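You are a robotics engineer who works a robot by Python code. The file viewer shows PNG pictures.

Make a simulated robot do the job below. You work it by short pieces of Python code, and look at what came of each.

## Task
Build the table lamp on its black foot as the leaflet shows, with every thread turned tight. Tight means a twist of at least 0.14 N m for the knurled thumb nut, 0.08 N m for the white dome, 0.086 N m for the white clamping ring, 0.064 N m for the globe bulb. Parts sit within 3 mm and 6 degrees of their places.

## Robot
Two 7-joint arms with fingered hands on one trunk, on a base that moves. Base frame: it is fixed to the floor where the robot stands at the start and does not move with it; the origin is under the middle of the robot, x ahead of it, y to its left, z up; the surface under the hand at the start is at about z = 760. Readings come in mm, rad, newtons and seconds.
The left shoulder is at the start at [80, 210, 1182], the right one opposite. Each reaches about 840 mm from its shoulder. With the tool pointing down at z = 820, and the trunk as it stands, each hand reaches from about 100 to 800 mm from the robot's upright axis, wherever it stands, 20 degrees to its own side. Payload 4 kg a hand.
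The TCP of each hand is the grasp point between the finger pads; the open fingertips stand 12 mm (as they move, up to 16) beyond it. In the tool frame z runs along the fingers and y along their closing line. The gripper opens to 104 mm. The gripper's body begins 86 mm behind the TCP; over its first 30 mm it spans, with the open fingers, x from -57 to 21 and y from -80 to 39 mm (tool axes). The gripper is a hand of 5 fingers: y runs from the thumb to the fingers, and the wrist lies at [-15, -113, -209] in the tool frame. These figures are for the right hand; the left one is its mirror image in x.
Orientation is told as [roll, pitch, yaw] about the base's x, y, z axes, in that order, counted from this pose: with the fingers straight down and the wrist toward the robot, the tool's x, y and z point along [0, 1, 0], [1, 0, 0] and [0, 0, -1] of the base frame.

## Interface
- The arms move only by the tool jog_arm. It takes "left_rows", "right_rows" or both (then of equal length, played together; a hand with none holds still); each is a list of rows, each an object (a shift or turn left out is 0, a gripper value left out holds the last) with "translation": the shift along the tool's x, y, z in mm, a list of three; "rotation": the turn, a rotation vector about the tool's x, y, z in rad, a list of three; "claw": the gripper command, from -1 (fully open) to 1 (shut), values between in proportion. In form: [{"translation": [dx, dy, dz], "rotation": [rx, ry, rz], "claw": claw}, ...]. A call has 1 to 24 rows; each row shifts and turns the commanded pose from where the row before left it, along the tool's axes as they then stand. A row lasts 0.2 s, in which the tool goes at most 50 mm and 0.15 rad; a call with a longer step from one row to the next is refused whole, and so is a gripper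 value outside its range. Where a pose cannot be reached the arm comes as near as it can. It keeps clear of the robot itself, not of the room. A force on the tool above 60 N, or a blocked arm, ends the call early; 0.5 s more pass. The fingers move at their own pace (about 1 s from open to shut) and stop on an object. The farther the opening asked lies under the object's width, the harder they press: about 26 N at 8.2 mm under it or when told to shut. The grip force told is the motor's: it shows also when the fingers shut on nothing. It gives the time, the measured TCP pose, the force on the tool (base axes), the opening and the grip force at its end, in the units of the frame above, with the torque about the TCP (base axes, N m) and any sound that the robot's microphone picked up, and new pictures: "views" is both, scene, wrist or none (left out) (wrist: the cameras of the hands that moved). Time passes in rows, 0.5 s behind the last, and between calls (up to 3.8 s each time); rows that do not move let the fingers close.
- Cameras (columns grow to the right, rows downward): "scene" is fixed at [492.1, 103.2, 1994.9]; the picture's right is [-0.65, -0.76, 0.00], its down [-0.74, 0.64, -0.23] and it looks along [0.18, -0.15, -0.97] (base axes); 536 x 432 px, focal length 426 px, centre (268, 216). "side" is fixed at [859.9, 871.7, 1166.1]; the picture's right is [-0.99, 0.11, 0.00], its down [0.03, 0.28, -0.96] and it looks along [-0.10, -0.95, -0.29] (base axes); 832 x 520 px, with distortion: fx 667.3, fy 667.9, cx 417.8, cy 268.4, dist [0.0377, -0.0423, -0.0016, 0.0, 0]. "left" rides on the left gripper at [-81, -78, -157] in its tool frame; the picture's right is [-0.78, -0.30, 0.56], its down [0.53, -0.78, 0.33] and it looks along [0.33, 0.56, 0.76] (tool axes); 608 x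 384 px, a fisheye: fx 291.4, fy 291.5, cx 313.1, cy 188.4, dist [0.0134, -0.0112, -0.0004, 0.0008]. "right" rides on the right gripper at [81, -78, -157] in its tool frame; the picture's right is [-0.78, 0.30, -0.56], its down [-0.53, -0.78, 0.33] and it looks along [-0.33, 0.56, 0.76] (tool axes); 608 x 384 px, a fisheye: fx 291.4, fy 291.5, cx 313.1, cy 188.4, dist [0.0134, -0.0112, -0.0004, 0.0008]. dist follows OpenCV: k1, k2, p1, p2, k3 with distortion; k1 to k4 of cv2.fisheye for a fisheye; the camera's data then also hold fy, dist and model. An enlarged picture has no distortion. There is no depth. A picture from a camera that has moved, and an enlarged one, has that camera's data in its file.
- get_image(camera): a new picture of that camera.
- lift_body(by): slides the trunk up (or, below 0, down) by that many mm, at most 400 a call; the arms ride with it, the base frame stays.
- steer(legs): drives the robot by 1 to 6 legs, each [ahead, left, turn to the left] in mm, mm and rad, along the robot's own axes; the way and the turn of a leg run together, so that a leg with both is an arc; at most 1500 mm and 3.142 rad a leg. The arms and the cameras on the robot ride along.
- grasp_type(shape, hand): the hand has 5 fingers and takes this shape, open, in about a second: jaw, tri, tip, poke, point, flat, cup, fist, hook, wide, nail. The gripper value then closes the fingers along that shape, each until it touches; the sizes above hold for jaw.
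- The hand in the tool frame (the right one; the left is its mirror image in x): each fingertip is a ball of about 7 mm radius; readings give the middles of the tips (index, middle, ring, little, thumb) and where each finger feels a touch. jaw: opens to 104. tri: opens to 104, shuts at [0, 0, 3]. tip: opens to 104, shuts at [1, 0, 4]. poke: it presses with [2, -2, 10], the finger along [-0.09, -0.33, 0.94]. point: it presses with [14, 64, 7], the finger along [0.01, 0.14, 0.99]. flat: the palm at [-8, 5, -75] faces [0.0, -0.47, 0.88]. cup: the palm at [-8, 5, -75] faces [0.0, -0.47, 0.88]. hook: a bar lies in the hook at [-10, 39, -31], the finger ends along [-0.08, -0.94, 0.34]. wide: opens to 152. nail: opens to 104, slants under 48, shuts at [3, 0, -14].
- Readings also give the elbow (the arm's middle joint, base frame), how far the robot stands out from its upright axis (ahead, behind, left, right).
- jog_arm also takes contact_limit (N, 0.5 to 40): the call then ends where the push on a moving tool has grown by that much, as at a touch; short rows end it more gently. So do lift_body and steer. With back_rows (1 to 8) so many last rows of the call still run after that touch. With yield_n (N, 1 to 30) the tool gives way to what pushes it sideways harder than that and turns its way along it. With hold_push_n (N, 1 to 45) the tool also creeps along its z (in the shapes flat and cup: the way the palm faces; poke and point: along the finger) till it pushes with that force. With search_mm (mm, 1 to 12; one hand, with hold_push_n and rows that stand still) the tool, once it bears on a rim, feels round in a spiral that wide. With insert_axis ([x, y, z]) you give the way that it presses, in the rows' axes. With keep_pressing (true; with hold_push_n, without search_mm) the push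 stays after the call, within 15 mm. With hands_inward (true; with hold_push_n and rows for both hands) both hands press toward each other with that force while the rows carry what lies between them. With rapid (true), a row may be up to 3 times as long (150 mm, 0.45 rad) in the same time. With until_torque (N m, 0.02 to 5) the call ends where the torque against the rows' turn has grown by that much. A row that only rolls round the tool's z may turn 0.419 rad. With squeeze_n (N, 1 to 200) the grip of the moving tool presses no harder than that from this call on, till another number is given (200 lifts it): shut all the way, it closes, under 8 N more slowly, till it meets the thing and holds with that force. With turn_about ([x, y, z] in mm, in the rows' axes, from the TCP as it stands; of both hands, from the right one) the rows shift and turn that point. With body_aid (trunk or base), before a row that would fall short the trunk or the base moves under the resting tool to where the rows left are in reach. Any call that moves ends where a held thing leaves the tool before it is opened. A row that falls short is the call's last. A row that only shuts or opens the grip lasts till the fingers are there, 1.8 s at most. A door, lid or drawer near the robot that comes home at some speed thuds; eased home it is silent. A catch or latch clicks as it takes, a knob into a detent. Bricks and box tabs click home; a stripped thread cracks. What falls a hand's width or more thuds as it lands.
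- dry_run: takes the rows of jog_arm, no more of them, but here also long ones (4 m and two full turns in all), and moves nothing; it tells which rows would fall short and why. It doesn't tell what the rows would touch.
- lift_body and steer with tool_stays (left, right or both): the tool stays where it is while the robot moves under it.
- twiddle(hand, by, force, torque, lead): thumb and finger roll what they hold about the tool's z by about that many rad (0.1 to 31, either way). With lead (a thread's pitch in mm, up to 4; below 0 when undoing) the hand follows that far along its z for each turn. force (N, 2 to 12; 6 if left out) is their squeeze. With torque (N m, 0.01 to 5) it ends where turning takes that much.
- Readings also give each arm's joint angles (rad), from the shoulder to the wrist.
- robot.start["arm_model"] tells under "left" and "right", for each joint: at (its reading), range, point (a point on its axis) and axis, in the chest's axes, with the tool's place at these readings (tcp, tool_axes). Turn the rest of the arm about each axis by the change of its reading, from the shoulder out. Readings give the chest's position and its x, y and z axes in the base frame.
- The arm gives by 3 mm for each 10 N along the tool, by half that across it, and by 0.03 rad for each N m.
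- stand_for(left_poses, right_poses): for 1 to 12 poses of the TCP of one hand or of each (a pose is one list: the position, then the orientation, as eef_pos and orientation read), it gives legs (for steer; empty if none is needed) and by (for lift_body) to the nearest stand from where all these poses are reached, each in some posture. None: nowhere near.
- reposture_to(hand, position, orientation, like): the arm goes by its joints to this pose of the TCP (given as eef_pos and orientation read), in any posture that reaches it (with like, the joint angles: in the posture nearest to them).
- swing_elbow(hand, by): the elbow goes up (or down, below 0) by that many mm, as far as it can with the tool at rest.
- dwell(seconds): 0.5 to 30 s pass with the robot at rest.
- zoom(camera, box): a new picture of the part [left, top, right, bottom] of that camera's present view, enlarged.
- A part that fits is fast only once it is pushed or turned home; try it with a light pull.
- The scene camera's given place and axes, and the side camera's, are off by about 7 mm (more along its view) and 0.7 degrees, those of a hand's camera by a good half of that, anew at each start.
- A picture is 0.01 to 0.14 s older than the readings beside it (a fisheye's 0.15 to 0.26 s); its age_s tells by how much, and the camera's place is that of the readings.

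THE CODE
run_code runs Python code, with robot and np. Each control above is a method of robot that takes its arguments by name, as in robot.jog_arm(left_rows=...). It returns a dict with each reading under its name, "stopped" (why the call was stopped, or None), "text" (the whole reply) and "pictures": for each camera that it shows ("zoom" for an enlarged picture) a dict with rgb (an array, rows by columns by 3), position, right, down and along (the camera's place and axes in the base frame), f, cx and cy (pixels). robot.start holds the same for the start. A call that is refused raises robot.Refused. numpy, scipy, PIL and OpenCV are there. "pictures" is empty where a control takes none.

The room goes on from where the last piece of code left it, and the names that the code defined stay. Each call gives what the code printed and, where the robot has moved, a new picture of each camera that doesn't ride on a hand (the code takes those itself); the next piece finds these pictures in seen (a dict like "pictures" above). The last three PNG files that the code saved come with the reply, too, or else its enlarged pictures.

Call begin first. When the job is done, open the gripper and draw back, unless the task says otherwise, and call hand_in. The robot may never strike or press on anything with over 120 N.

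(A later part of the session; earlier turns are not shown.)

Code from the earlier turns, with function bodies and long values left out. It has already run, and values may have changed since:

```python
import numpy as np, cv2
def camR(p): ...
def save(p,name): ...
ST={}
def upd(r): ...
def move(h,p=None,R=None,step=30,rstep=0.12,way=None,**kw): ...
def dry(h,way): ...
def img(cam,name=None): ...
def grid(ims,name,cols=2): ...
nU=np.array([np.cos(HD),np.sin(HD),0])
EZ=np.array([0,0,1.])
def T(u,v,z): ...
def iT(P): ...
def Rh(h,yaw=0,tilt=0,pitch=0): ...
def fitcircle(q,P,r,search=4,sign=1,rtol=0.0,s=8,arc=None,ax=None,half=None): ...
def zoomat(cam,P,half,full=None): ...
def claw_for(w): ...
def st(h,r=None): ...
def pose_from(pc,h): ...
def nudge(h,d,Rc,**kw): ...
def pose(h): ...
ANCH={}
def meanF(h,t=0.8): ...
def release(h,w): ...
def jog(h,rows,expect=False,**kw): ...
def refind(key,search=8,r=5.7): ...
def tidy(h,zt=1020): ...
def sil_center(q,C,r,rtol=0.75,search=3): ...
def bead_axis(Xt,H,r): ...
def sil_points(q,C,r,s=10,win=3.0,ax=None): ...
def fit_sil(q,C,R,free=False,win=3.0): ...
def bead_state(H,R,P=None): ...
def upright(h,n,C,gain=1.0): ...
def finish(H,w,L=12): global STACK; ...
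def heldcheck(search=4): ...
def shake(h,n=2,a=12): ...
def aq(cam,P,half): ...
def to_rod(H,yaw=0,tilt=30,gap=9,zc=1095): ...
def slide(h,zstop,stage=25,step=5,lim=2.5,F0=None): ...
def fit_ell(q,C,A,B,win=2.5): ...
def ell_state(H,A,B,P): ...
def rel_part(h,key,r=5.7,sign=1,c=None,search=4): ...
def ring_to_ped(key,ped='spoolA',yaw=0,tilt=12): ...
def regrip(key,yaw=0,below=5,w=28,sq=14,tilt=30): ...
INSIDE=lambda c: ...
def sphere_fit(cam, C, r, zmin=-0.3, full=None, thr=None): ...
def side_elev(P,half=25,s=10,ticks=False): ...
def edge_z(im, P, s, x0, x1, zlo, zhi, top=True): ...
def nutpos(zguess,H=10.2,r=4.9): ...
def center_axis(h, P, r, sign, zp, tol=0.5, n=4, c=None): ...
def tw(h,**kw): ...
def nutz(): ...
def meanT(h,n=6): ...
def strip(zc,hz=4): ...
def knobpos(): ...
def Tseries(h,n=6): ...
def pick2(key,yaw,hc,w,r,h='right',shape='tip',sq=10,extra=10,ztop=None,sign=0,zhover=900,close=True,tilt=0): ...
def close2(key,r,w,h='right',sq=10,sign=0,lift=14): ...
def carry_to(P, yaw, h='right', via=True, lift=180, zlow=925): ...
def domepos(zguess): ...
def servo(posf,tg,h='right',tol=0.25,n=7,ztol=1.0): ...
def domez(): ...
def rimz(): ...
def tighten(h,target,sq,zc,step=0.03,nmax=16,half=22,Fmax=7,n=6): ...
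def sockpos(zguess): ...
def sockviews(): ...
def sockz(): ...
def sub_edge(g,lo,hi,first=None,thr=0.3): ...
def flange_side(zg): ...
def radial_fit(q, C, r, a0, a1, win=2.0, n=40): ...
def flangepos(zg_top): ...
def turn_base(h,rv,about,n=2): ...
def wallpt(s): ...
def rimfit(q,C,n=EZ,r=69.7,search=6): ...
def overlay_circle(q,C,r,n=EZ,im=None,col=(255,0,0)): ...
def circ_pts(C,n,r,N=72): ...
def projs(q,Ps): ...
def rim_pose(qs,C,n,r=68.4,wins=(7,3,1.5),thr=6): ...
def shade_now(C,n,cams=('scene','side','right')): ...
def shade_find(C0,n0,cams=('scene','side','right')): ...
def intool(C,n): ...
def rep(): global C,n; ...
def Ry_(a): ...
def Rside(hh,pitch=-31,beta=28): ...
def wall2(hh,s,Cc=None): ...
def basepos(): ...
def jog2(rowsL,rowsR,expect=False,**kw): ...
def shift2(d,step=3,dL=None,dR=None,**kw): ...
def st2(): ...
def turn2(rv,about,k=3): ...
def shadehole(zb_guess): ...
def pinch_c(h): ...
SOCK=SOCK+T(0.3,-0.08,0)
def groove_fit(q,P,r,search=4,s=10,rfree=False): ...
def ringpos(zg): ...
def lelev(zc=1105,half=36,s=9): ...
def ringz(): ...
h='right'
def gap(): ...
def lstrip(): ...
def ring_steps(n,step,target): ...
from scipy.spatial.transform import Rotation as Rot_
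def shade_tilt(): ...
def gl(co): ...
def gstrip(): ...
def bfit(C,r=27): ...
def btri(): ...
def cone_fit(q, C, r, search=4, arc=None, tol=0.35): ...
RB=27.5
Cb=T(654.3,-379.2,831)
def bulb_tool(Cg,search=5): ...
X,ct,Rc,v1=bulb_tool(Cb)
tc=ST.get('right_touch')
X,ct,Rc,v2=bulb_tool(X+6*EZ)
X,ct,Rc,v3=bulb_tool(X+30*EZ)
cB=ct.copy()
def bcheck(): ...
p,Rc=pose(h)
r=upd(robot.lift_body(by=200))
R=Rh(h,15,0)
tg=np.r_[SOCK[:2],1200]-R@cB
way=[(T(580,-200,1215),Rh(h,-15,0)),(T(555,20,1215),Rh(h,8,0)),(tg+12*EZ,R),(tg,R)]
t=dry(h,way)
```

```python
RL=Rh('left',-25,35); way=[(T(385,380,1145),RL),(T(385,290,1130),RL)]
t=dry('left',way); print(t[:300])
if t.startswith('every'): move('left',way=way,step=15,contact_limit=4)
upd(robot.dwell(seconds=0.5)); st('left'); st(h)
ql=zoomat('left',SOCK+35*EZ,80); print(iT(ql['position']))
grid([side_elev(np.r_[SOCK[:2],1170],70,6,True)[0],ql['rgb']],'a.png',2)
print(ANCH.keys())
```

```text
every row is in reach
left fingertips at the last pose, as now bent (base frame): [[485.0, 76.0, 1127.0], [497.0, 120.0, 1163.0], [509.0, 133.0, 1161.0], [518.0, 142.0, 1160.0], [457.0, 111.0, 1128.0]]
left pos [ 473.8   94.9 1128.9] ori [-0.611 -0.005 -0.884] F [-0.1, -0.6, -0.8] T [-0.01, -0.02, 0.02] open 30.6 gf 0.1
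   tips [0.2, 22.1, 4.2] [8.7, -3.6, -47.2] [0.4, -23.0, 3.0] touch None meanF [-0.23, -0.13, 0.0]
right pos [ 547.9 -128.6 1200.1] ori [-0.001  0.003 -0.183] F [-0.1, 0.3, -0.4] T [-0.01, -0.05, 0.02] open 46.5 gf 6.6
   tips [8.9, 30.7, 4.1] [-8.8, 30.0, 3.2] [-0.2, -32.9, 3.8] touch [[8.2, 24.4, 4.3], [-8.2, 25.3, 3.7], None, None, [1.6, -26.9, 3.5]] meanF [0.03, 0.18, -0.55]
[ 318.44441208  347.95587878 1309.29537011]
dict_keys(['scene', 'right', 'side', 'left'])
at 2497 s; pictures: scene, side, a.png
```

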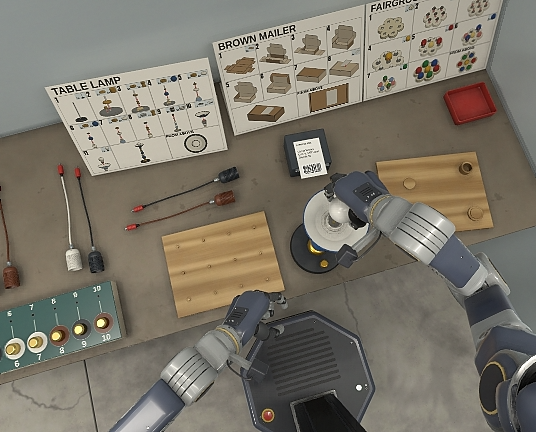

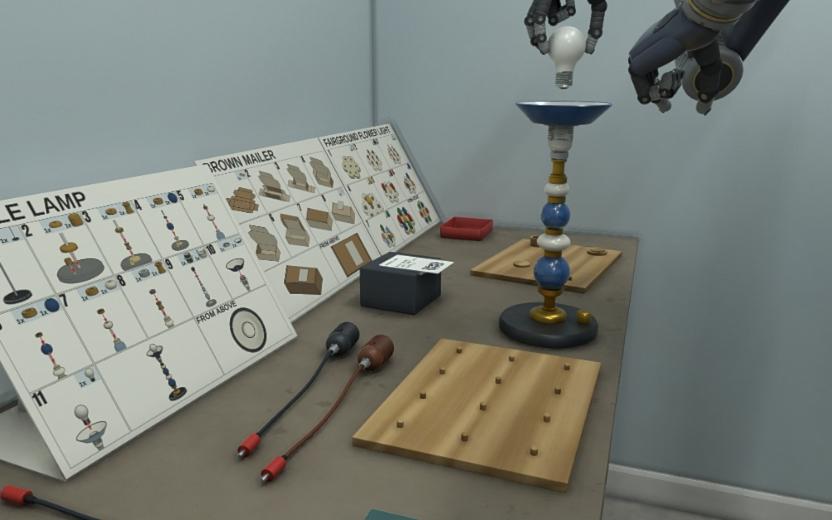

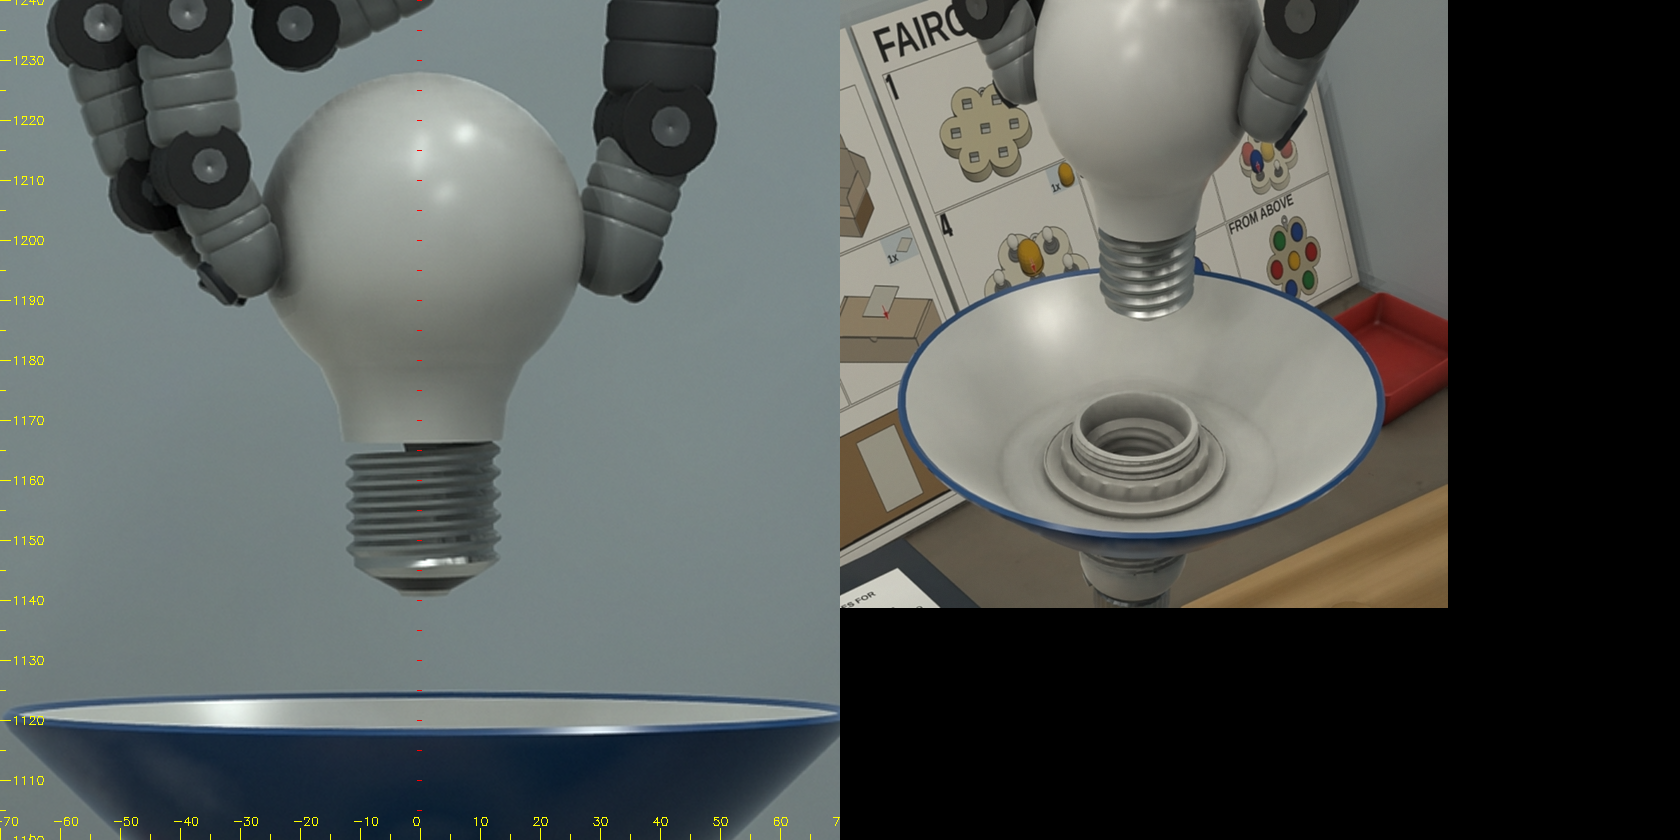

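```python
SOCK=T(548.4,120.9,1109.4)
q=zoomat('left',SOCK,32); X,rr,sc,vis=fitcircle(q,SOCK,16.7,5,0); ANCH['left']=(SOCK-X,q['position'].copy(),camR(q)); print('anchor',iT(SOCK-X).round(2),rr,sc)
p,Rc=pose(h); move(h,p-22*EZ,step=4,contact_limit=2); upd(robot.dwell(seconds=0.5)); X,ct,Rc,v=bcheck()
imL=lelev(1140,60,7); imS=side_elev(np.r_[SOCK[:2],1140],60,7,True)[0]
o,ax,al,fr,v2=cone_fit(aq('left',X,44),X,RB); e1=np.cross(ax,EZ); e1/=np.linalg.norm(e1); print('left: globe lateral',((o+ax*np.linalg.norm(X-o))-SOCK)@e1, iT(e1))
grid([imL,imS,vis],'a.png',2)
```

```text
anchor [ 1.82 -0.34  0.  ] 16.7 1.0309841287249435
  globe [ 548.2  120.1 1177.7] in tool [ 0.34 -0.48  1.03] inl 0.59
left: globe lateral 0.9468666356411017 [-0.70698141 -0.70723213  0.        ]
at 2499 s; pictures: scene, side, a.png
```

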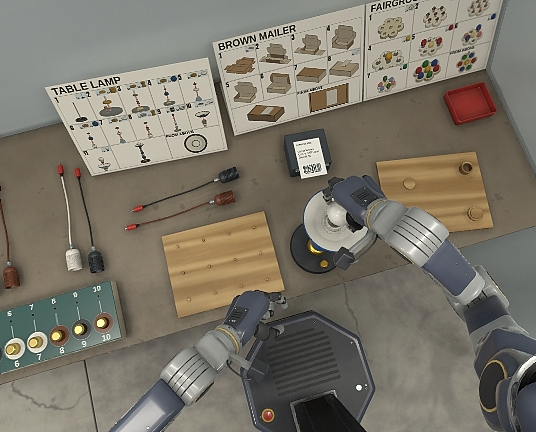

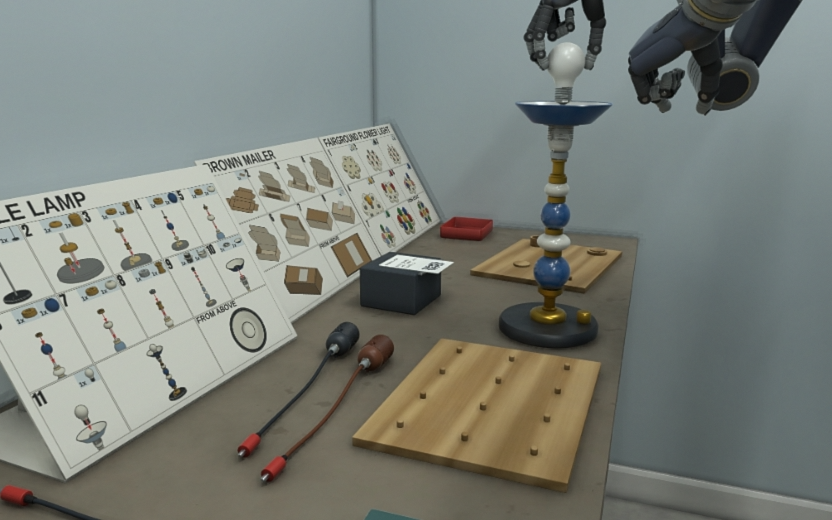

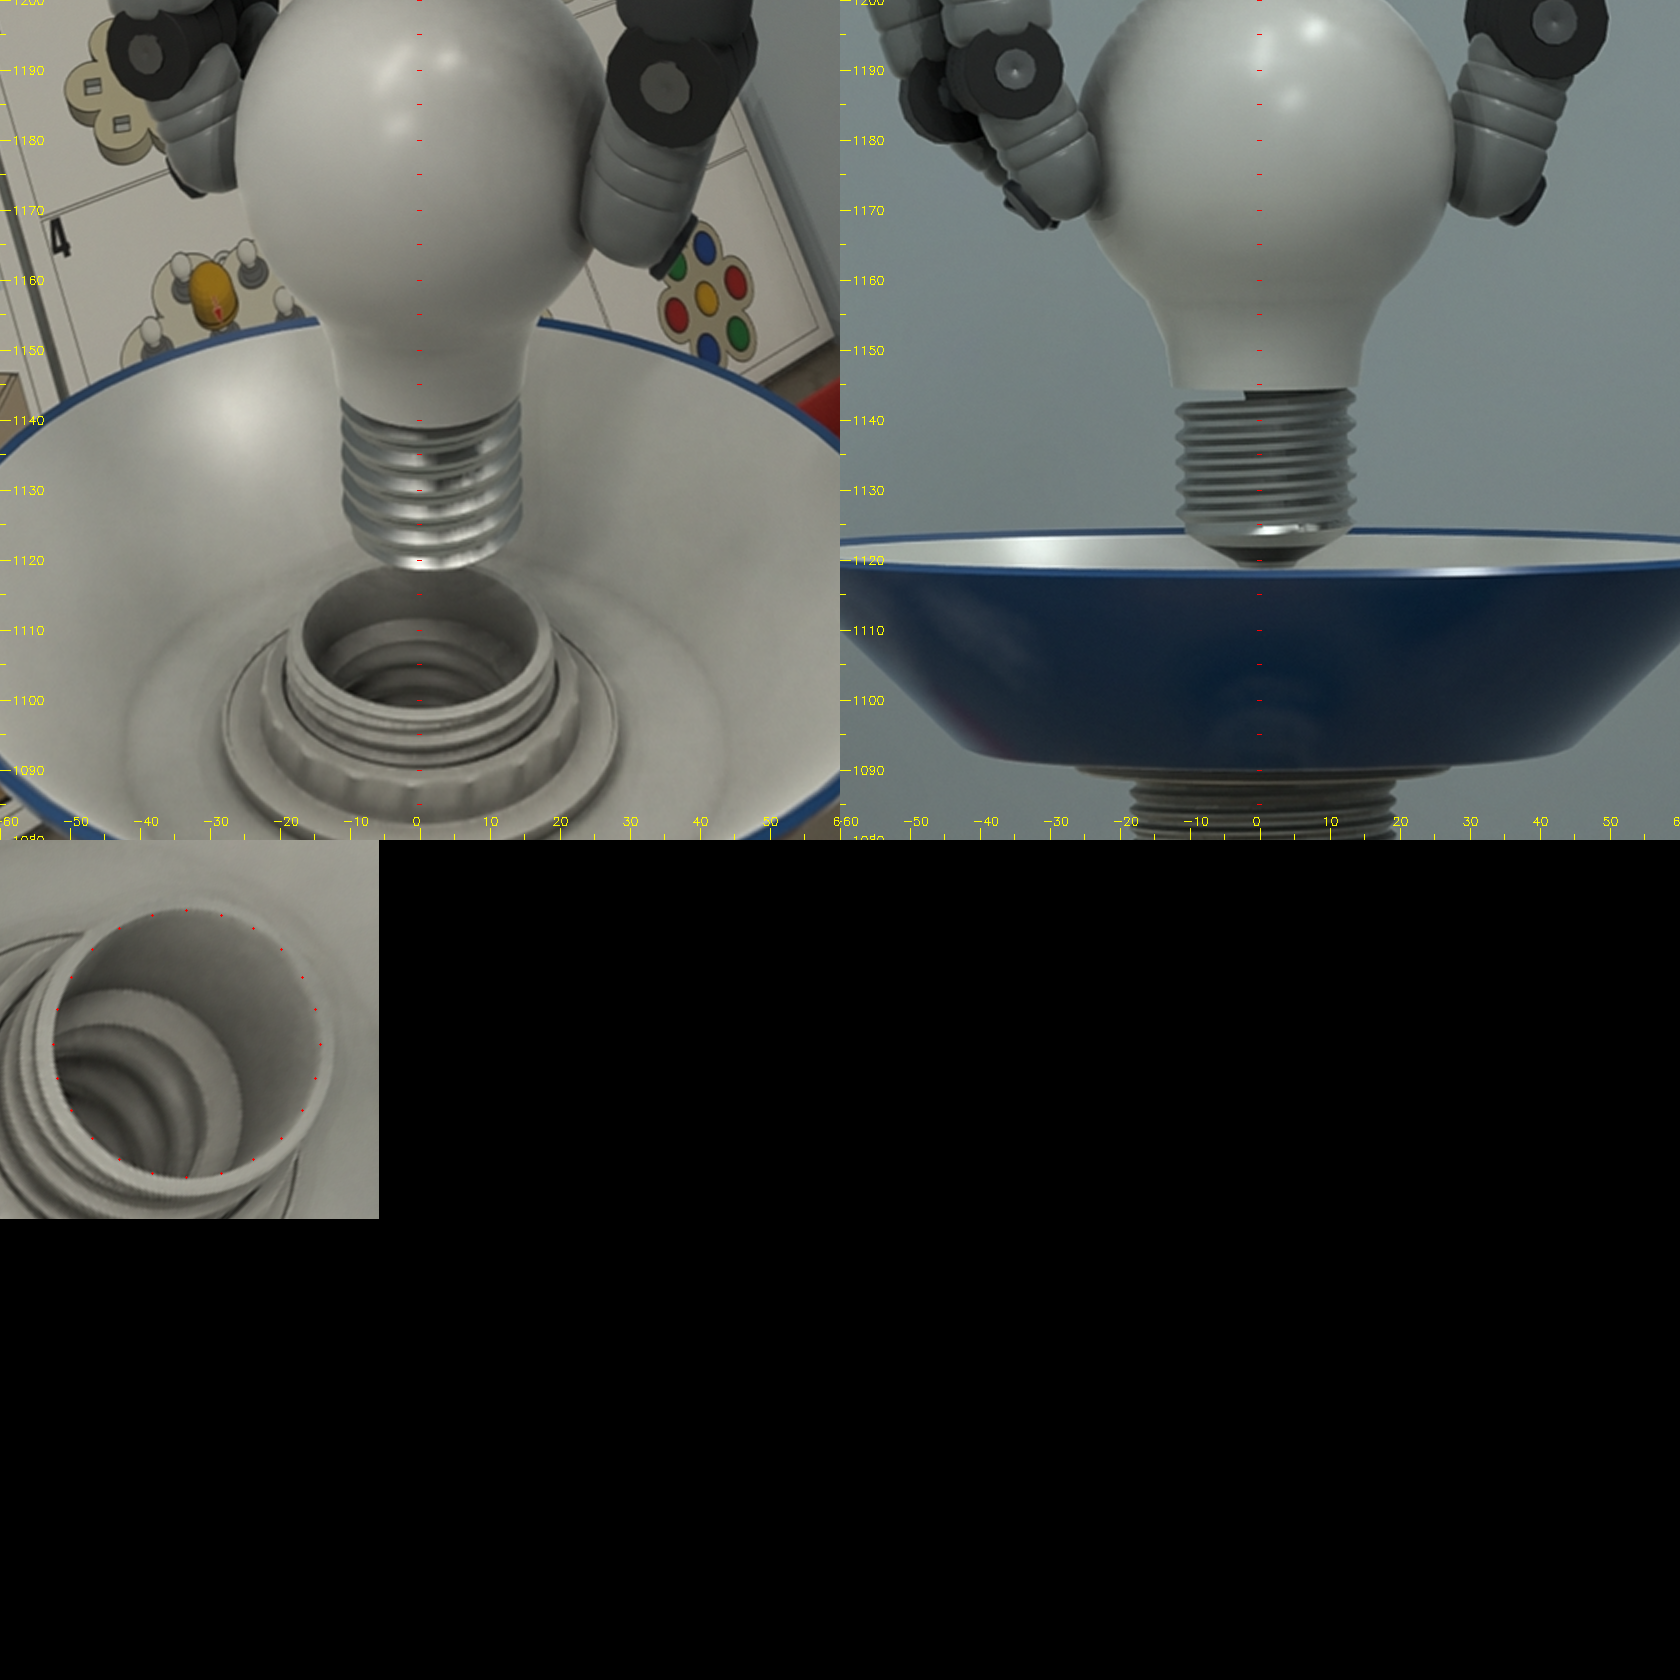

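```python
p,Rc=pose(h); Rn=Rot_.from_rotvec(np.radians(0.9)*nU).as_matrix()@Rc
move(h,p+T(0.05,1.35,-6),Rn,step=3,contact_limit=1.5)
p,Rc=pose(h); move(h,p-9*EZ,step=3,contact_limit=1.5); upd(robot.dwell(seconds=0.5)); st(h); X,ct,Rc,v=bcheck()
def bviews(X,zc=1130):
    o,ax,al,fr,v2=cone_fit(aq('left',X,44),X,RB); e1=np.cross(ax,EZ); e1/=np.linalg.norm(e1); a=((o+ax*np.linalg.norm(X-o))-SOCK)@e1
    im,q=side_elev(np.r_[SOCK[:2],X[2]],40,7); o,ax,al,fr2,v2=cone_fit(q,X,RB); e2=np.cross(ax,EZ); e2/=np.linalg.norm(e2); Y=o+ax*np.linalg.norm(X-o); b=(Y-SOCK)@e2-0.43
    d=np.linalg.solve(np.array([iT(e1)[:2],iT(e2)[:2]]),[a,b]); print('  globe: left %.2f side %.2f -> uv'%(a,b),d.round(2),'z(side) %.2f'%Y[2],'inl %.2f %.2f'%(fr,fr2))
    return lelev(zc,45,9),side_elev(np.r_[SOCK[:2],zc],45,9,True)[0],d,Y[2]
imL,imS,d,zg=bviews(X); grid([imL,imS],'a.png',2)
```

```text
right pos [ 547.6 -128.1 1164.6] ori [ 0.013 -0.004 -0.185] F [-0.2, 0.0, 0.1] T [0.01, -0.02, 0.03] open 46.5 gf 6.4
   tips [8.9, 30.7, 4.1] [-8.8, 30.0, 3.2] [-0.2, -32.9, 3.8] touch [[8.4, 25.0, 4.1], [-7.3, 25.1, 4.1], None, None, [0.9, -26.7, 3.3]] meanF [-0.16, -0.1, -0.27]
  globe [ 548.6  122.2 1163.1] in tool [ 0.43 -0.63  0.77] inl 0.58
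  globe: left -0.20 side -0.36 -> uv [ 0.38 -0.1 ] z(side) 1163.59 inl 0.62 0.64
at 2502 s; pictures: scene, side, a.png
```

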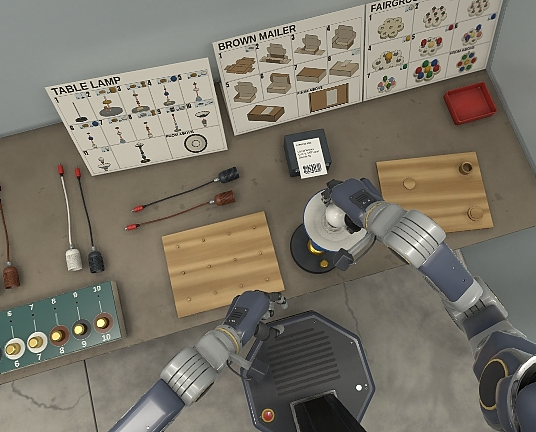

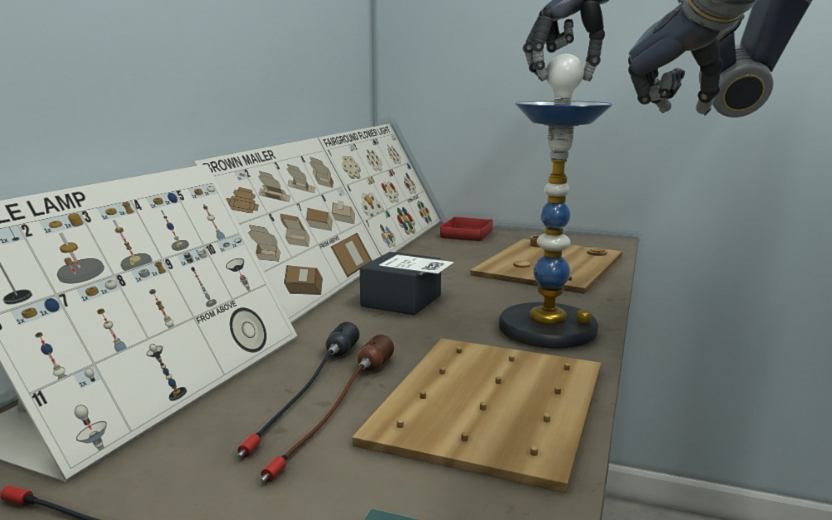

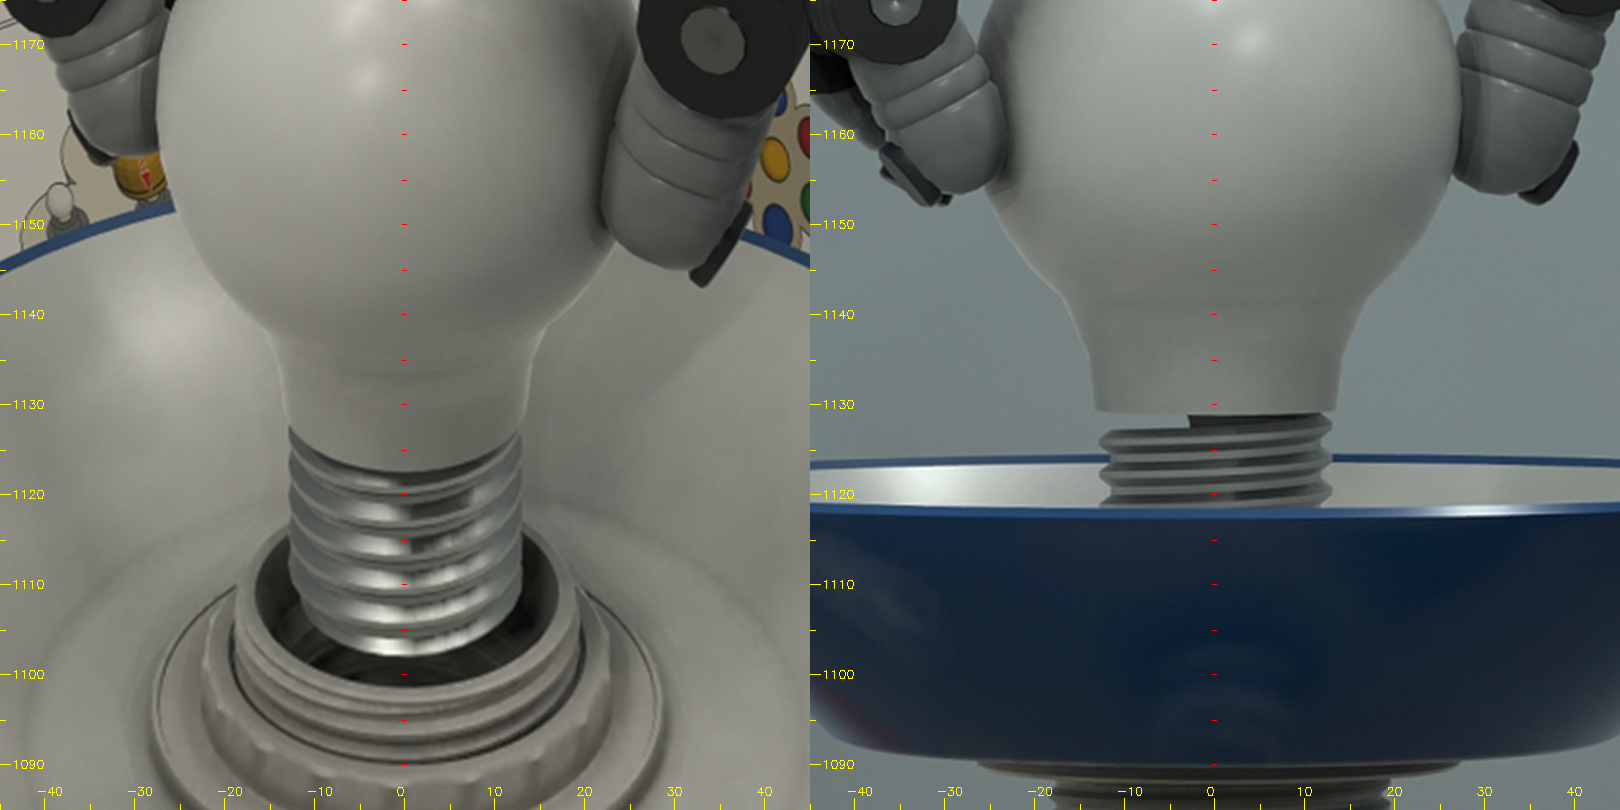

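```python
p,Rc=pose(h); move(h,p-7*EZ,step=2,contact_limit=1.5)
for i in range(14):
    r=nudge(h,-1.5*EZ,Rc); Tq,F,_=meanT(h,2); print(ST['right_eef_pos'],'F',iT(F).round(1),'T',Tq.round(2))
    if F[2]>1.2 or np.linalg.norm(F[:2])>1.8: break
X,ct,Rc,v=bcheck(); imL,imS,d,zg=bviews(X); grid([imL,imS],'a.png',2)
```

```text
STOPPED: stopped in row 4 (right hand): the force on the tool changed by as muc
right pos [ 548.7 -126.2 1157.3] ori [ 0.013 -0.004 -0.183] F [-0.7, 0.6, -2.7] T [-0.02, -0.02, 0.0] open 46.5 gf 6.7
   tips [8.9, 30.7, 4.1] [-8.8, 30.0, 3.2] [-0.2, -32.9, 3.8] touch [[7.7, 24.6, 4.2], [-7.3, 23.3, 4.1], None, None, [1.1, -28.1, 3.4]] meanF None
Traceback (most recent call last):
  File "code230", line 1, in <module>
    p,Rc=pose(h); move(h,p-7*EZ,step=2,contact_limit=1.5)
                  ~~~~^^^^^^^^^^^^^^^^^^^^^^^^^^^^^^^^^^^
  File "code68", line 11, in jog
    if not expect or 'left the tool' in r['stopped']: st(h,r); raise Halt(r['stopped'])
                                                               ^^^^^^^^^^^^^^^^^^^^^^^^
Halt: stopped in row 4 (right hand): the force on the tool changed by as much as was asked; the commanded pose now lies on the row's line, as far along as the tool got
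at 2503 s; pictures: scene, side
```

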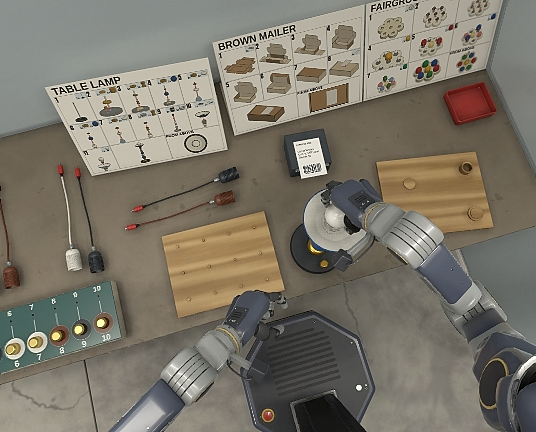

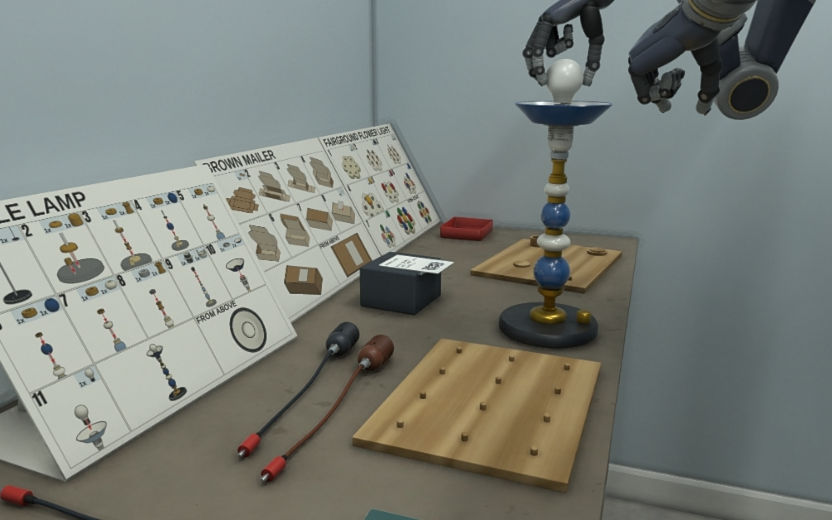

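```python
Tq,F,_=meanT(h,4); print(iT(F).round(2),Tq.round(3)); st(h)
X,ct,Rc,v=bcheck(); imL,imS,d,zg=bviews(X); grid([imL,imS],'a.png',2)
```

```text
[-0.29 -0.39 -1.48] [-0.002 -0.012 -0.002]
right pos [ 548.7 -126.2 1157.3] ori [ 0.013 -0.004 -0.183] F [0.3, -0.8, -1.2] T [0.01, -0.01, 0.02] open 46.5 gf 7.2
   tips [8.9, 30.7, 4.1] [-8.8, 30.0, 3.2] [-0.2, -32.9, 3.8] touch [[8.4, 25.1, 4.3], [-7.6, 23.5, 3.6], None, None, [0.5, -28.8, 3.1]] meanF [-0.78, -0.14, -1.88]
  globe [ 549.2  122.7 1155.6] in tool [ 0.32 -0.88  0.93] inl 0.55
  globe: left -0.25 side -0.19 -> uv [0.16 0.19] z(side) 1156.36 inl 0.60 0.64
at 2505 s; pictures: scene, side, a.png
```

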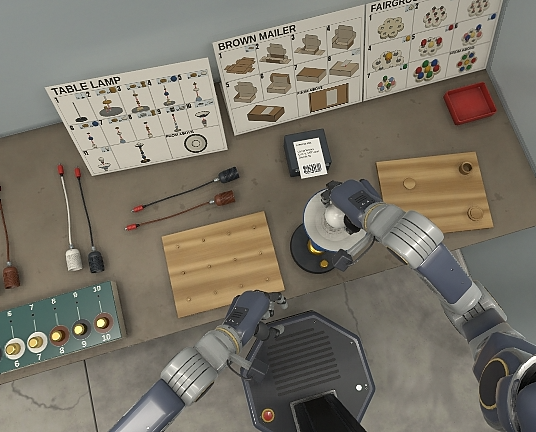

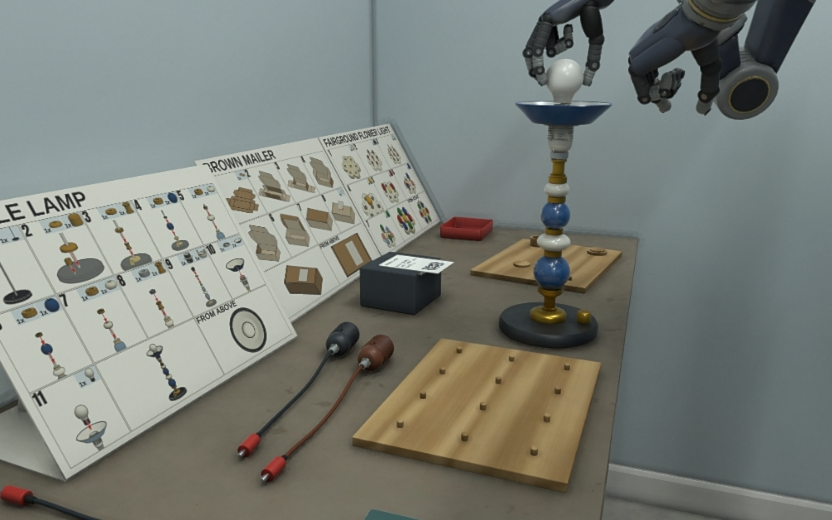

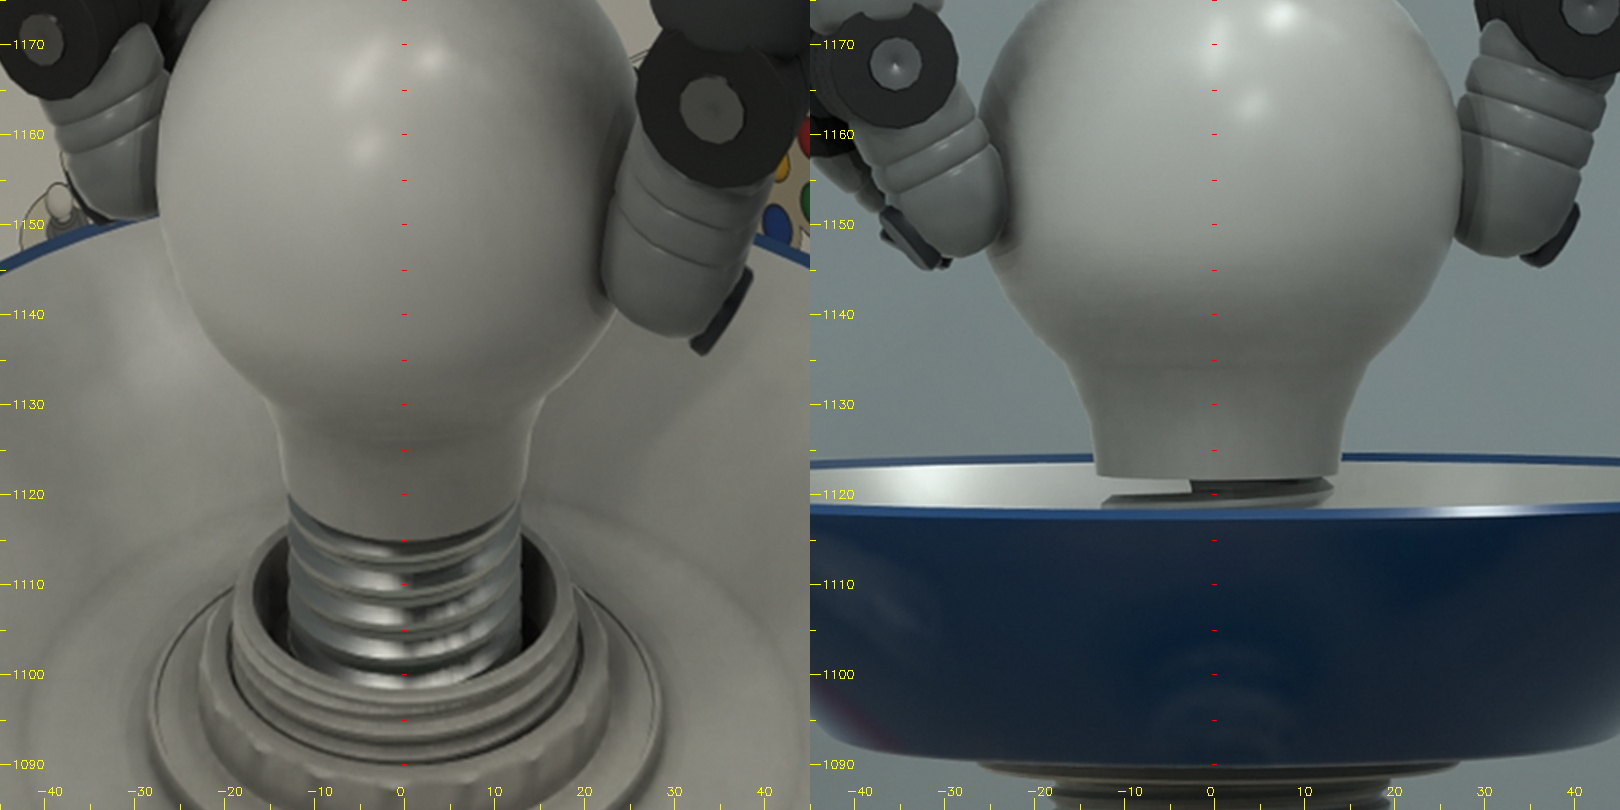

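```python
def bz():
    Xg=np.r_[SOCK[:2],ST['right_eef_pos'][2]-1] if 'zB' not in globals() else np.r_[SOCK[:2],zB]
    q=zoomat('side',Xg,42); o,ax,al,fr,v=cone_fit(q,Xg,RB); Y=o+ax*np.linalg.norm(Xg-o); globals()['zB']=Y[2]; return round(Y[2],2)
for i in range(14):
    r=nudge(h,-1.0*EZ,Rc); Tq,F,_=meanT(h,2); print(ST['right_eef_pos'],'F',iT(F).round(1),'T',Tq.round(2),'globe z',bz())
    if F[2]>1.2 or np.linalg.norm(F[:2])>1.8: break
X,ct,Rc,v=bcheck(); imL,imS,d,zg=bviews(X); grid([imL,imS],'a.png',2)
```

```text
[548.6, -126.3, 1157.0] F [-0.1  0.4  0.8] T [ 0.02  0.02 -0.02] globe z 1156.31
[547.3, -128.0, 1155.3] F [-0.4 -0.5  2. ] T [ 0.03  0.04 -0.03] globe z 1156.34
  globe [ 548.   122.9 1154.1] in tool [ 0.4  -0.6   0.75] inl 0.57
  globe: left -0.11 side -0.09 -> uv [0.08 0.07] z(side) 1156.39 inl 0.66 0.65
at 2509 s; pictures: scene, side, a.png
```

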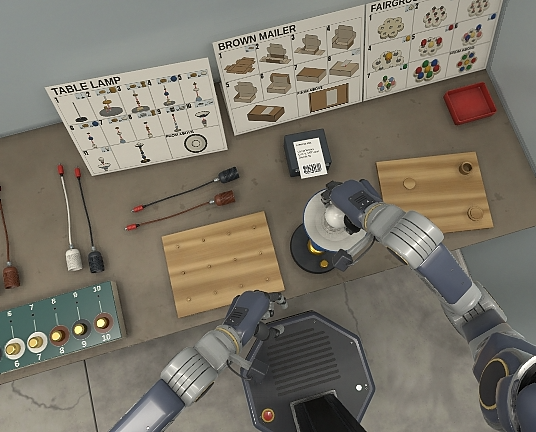

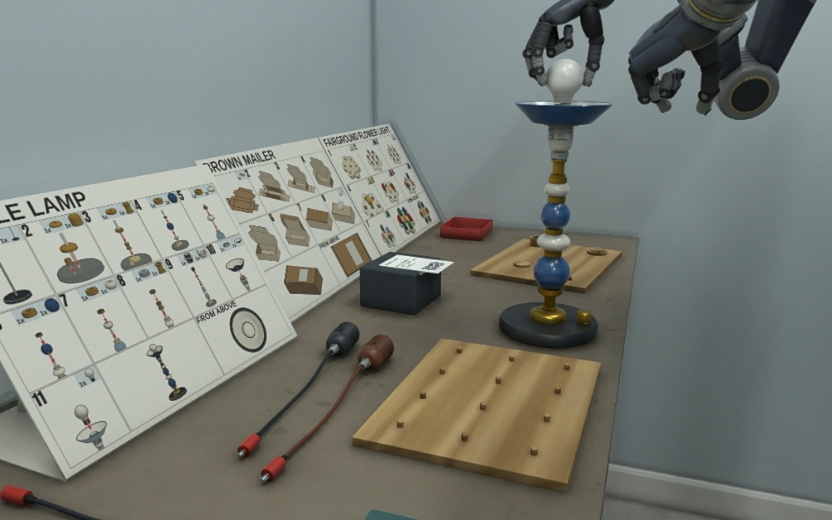

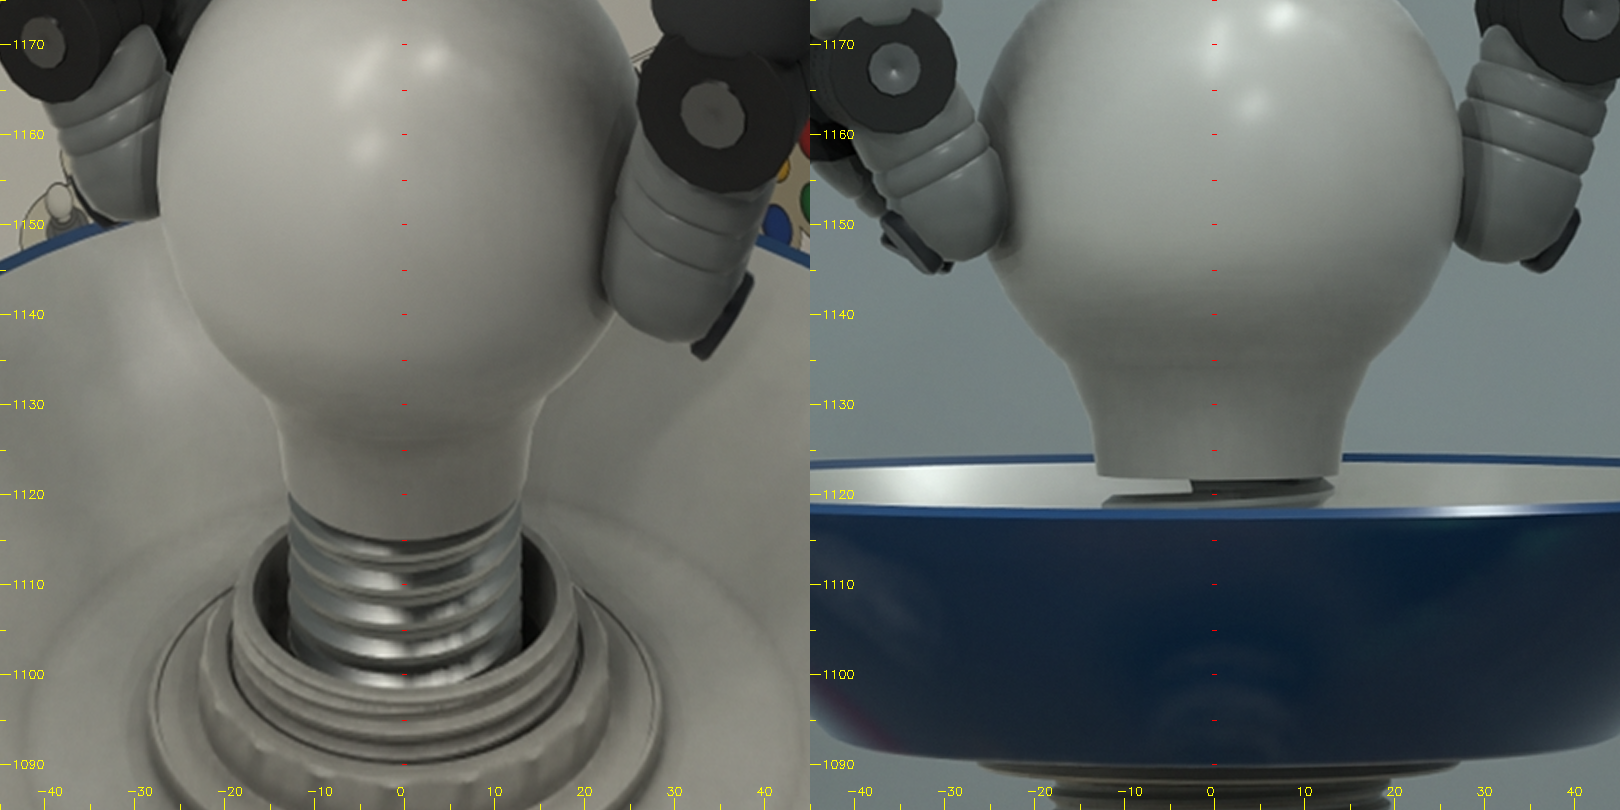

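```python
p,Rc=pose(h); axt=Rc.T@(-EZ); cB=ct.copy()
for i in range(4):
    rows=[{'rotation':[float(x) for x in axt*0.1],'translation':[float(x) for x in axt*3.6*0.1/(2*np.pi)]}]*2
    r=jog(h,rows,expect=True,until_torque=0.06,turn_about=[float(x) for x in cB]); Tq,F,_=meanT(h,2); print(ST['right_eef_pos'],'F',iT(F).round(1),'T',Tq.round(2),'globe z',bz())
    if r['stopped'] or np.linalg.norm(F[:2])>2.5: break
X,ct,Rc,v=bcheck(); imL,imS,d,zg=bviews(X); grid([imL,imS],'a.png',2)
```

```text
[547.1, -128.1, 1155.1] F [0.2 0.1 2.2] T [0.01 0.02 0.02] globe z 1156.23
[547.8, -127.7, 1156.2] F [ 0.1 -0.5  2.8] T [-0.    0.03  0.  ] globe z 1156.08
[547.7, -127.5, 1156.0] F [ 0.3 -0.5  3.6] T [0.02 0.01 0.  ] globe z 1156.0
[546.4, -127.1, 1156.2] F [ 1.2 -0.3  3.7] T [0.01 0.01 0.02] globe z 1155.93
  globe [ 547.1  122.5 1155.9] in tool [ 0.88 -0.91 -1.28] inl 0.53
  globe: left -0.48 side -0.72 -> uv [ 0.74 -0.05] z(side) 1155.97 inl 0.52 0.56
at 2516 s; pictures: scene, side, a.png
```

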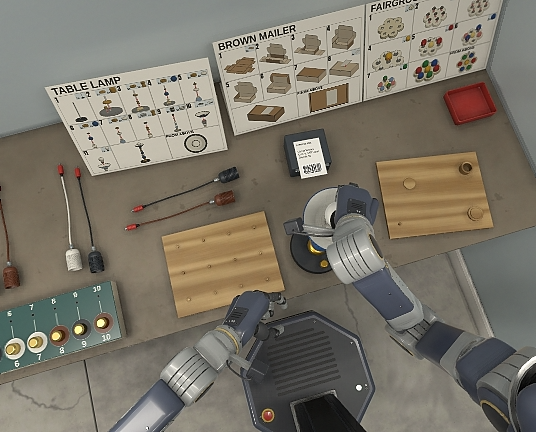

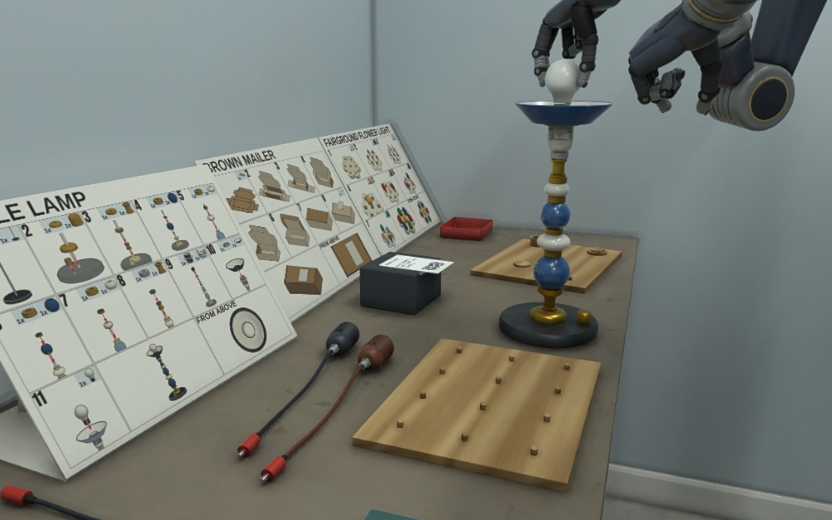

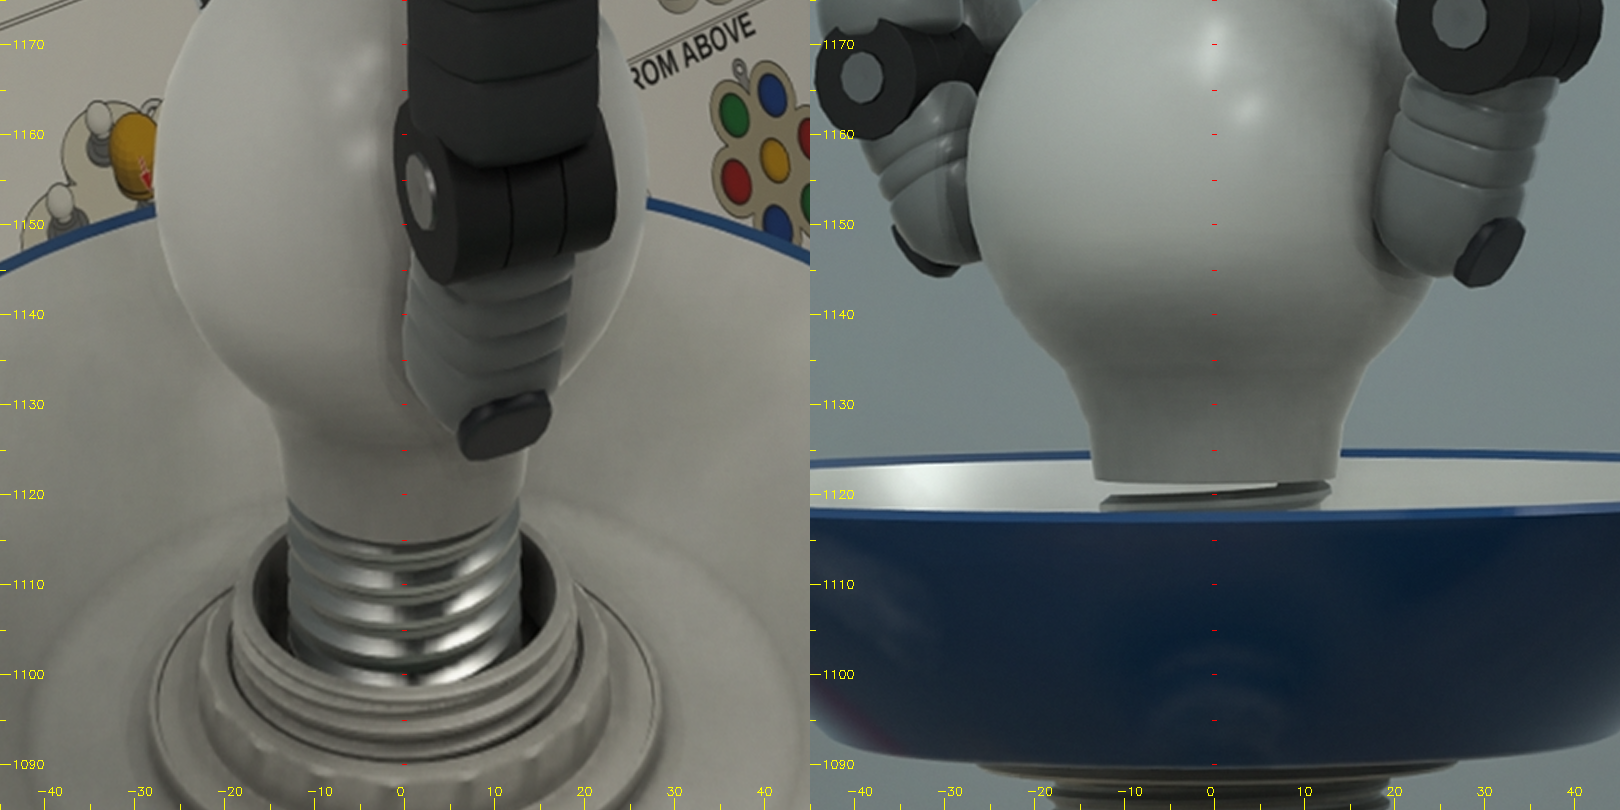

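```python
jog(h,[{'claw':claw_for(68)}],squeeze_n=200); print('globe z',bz())
p,Rc=pose(h); move(h,p+45*EZ,step=6,contact_limit=3)
R=Rh(h,15,0); cT=np.array([0,-0.8,8.0]); move(h,np.r_[SOCK[:2],zB+42]-R@cT,R,step=6,rstep=0.1)
upd(robot.grasp_type(shape='tip',hand=h)); r=jog(h,[{'claw':claw_for(64)}],squeeze_n=200); st(h,r)
G=np.r_[SOCK[:2],zB-0.5]
p,Rc=pose(h); move(h,p-30*EZ,step=6,contact_limit=2); upd(robot.dwell(seconds=0.5)); X,ct,Rc,v=bulb_tool(G)
nudge(h,Rc@(ct-cT)*np.array([0.8,0.8,0.6]),Rc,contact_limit=2); upd(robot.dwell(seconds=0.5)); X,ct,Rc,v=bulb_tool(G); st(h)
shade_tilt()
grid([side_elev(np.r_[SOCK[:2],1150],60,7,True)[0],lelev(1150,60,7)],'a.png',2)
```

```text
globe z 1155.92
right pos [ 546.  -127.2 1207.5] ori [-0.003 -0.002 -0.18 ] F [0.3, -0.2, 0.3] T [-0.02, -0.01, 0.0] open 56.3 gf 0.2
   tips [0.6, 36.6, 3.5] [-8.9, -2.8, -48.4] [0.3, -34.8, 2.8] touch None meanF [-0.01, 0.04, -0.04]
  globe [ 550.1  122.8 1155.7] in tool [ 0.91  0.83 22.16] inl 0.50
  globe [ 549.3  121.2 1155.5] in tool [-0.04 -0.93 12.98] inl 0.55
right pos [ 547.9 -125.6 1169.5] ori [-0.001 -0.002 -0.18 ] F [-0.7, -0.7, 0.0] T [-0.01, 0.01, 0.02] open 62.7 gf 0.0
   tips [0.0, 38.7, 4.3] [-9.2, -3.0, -47.2] [0.0, -40.5, 2.0] touch None meanF [-0.03, -0.44, -0.38]
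rim left x -69.8 z 1120.44  right x 71.5 z 1121.38  tilt 0.38 deg centre 0.88
at 2527 s; pictures: scene, side, a.png
```

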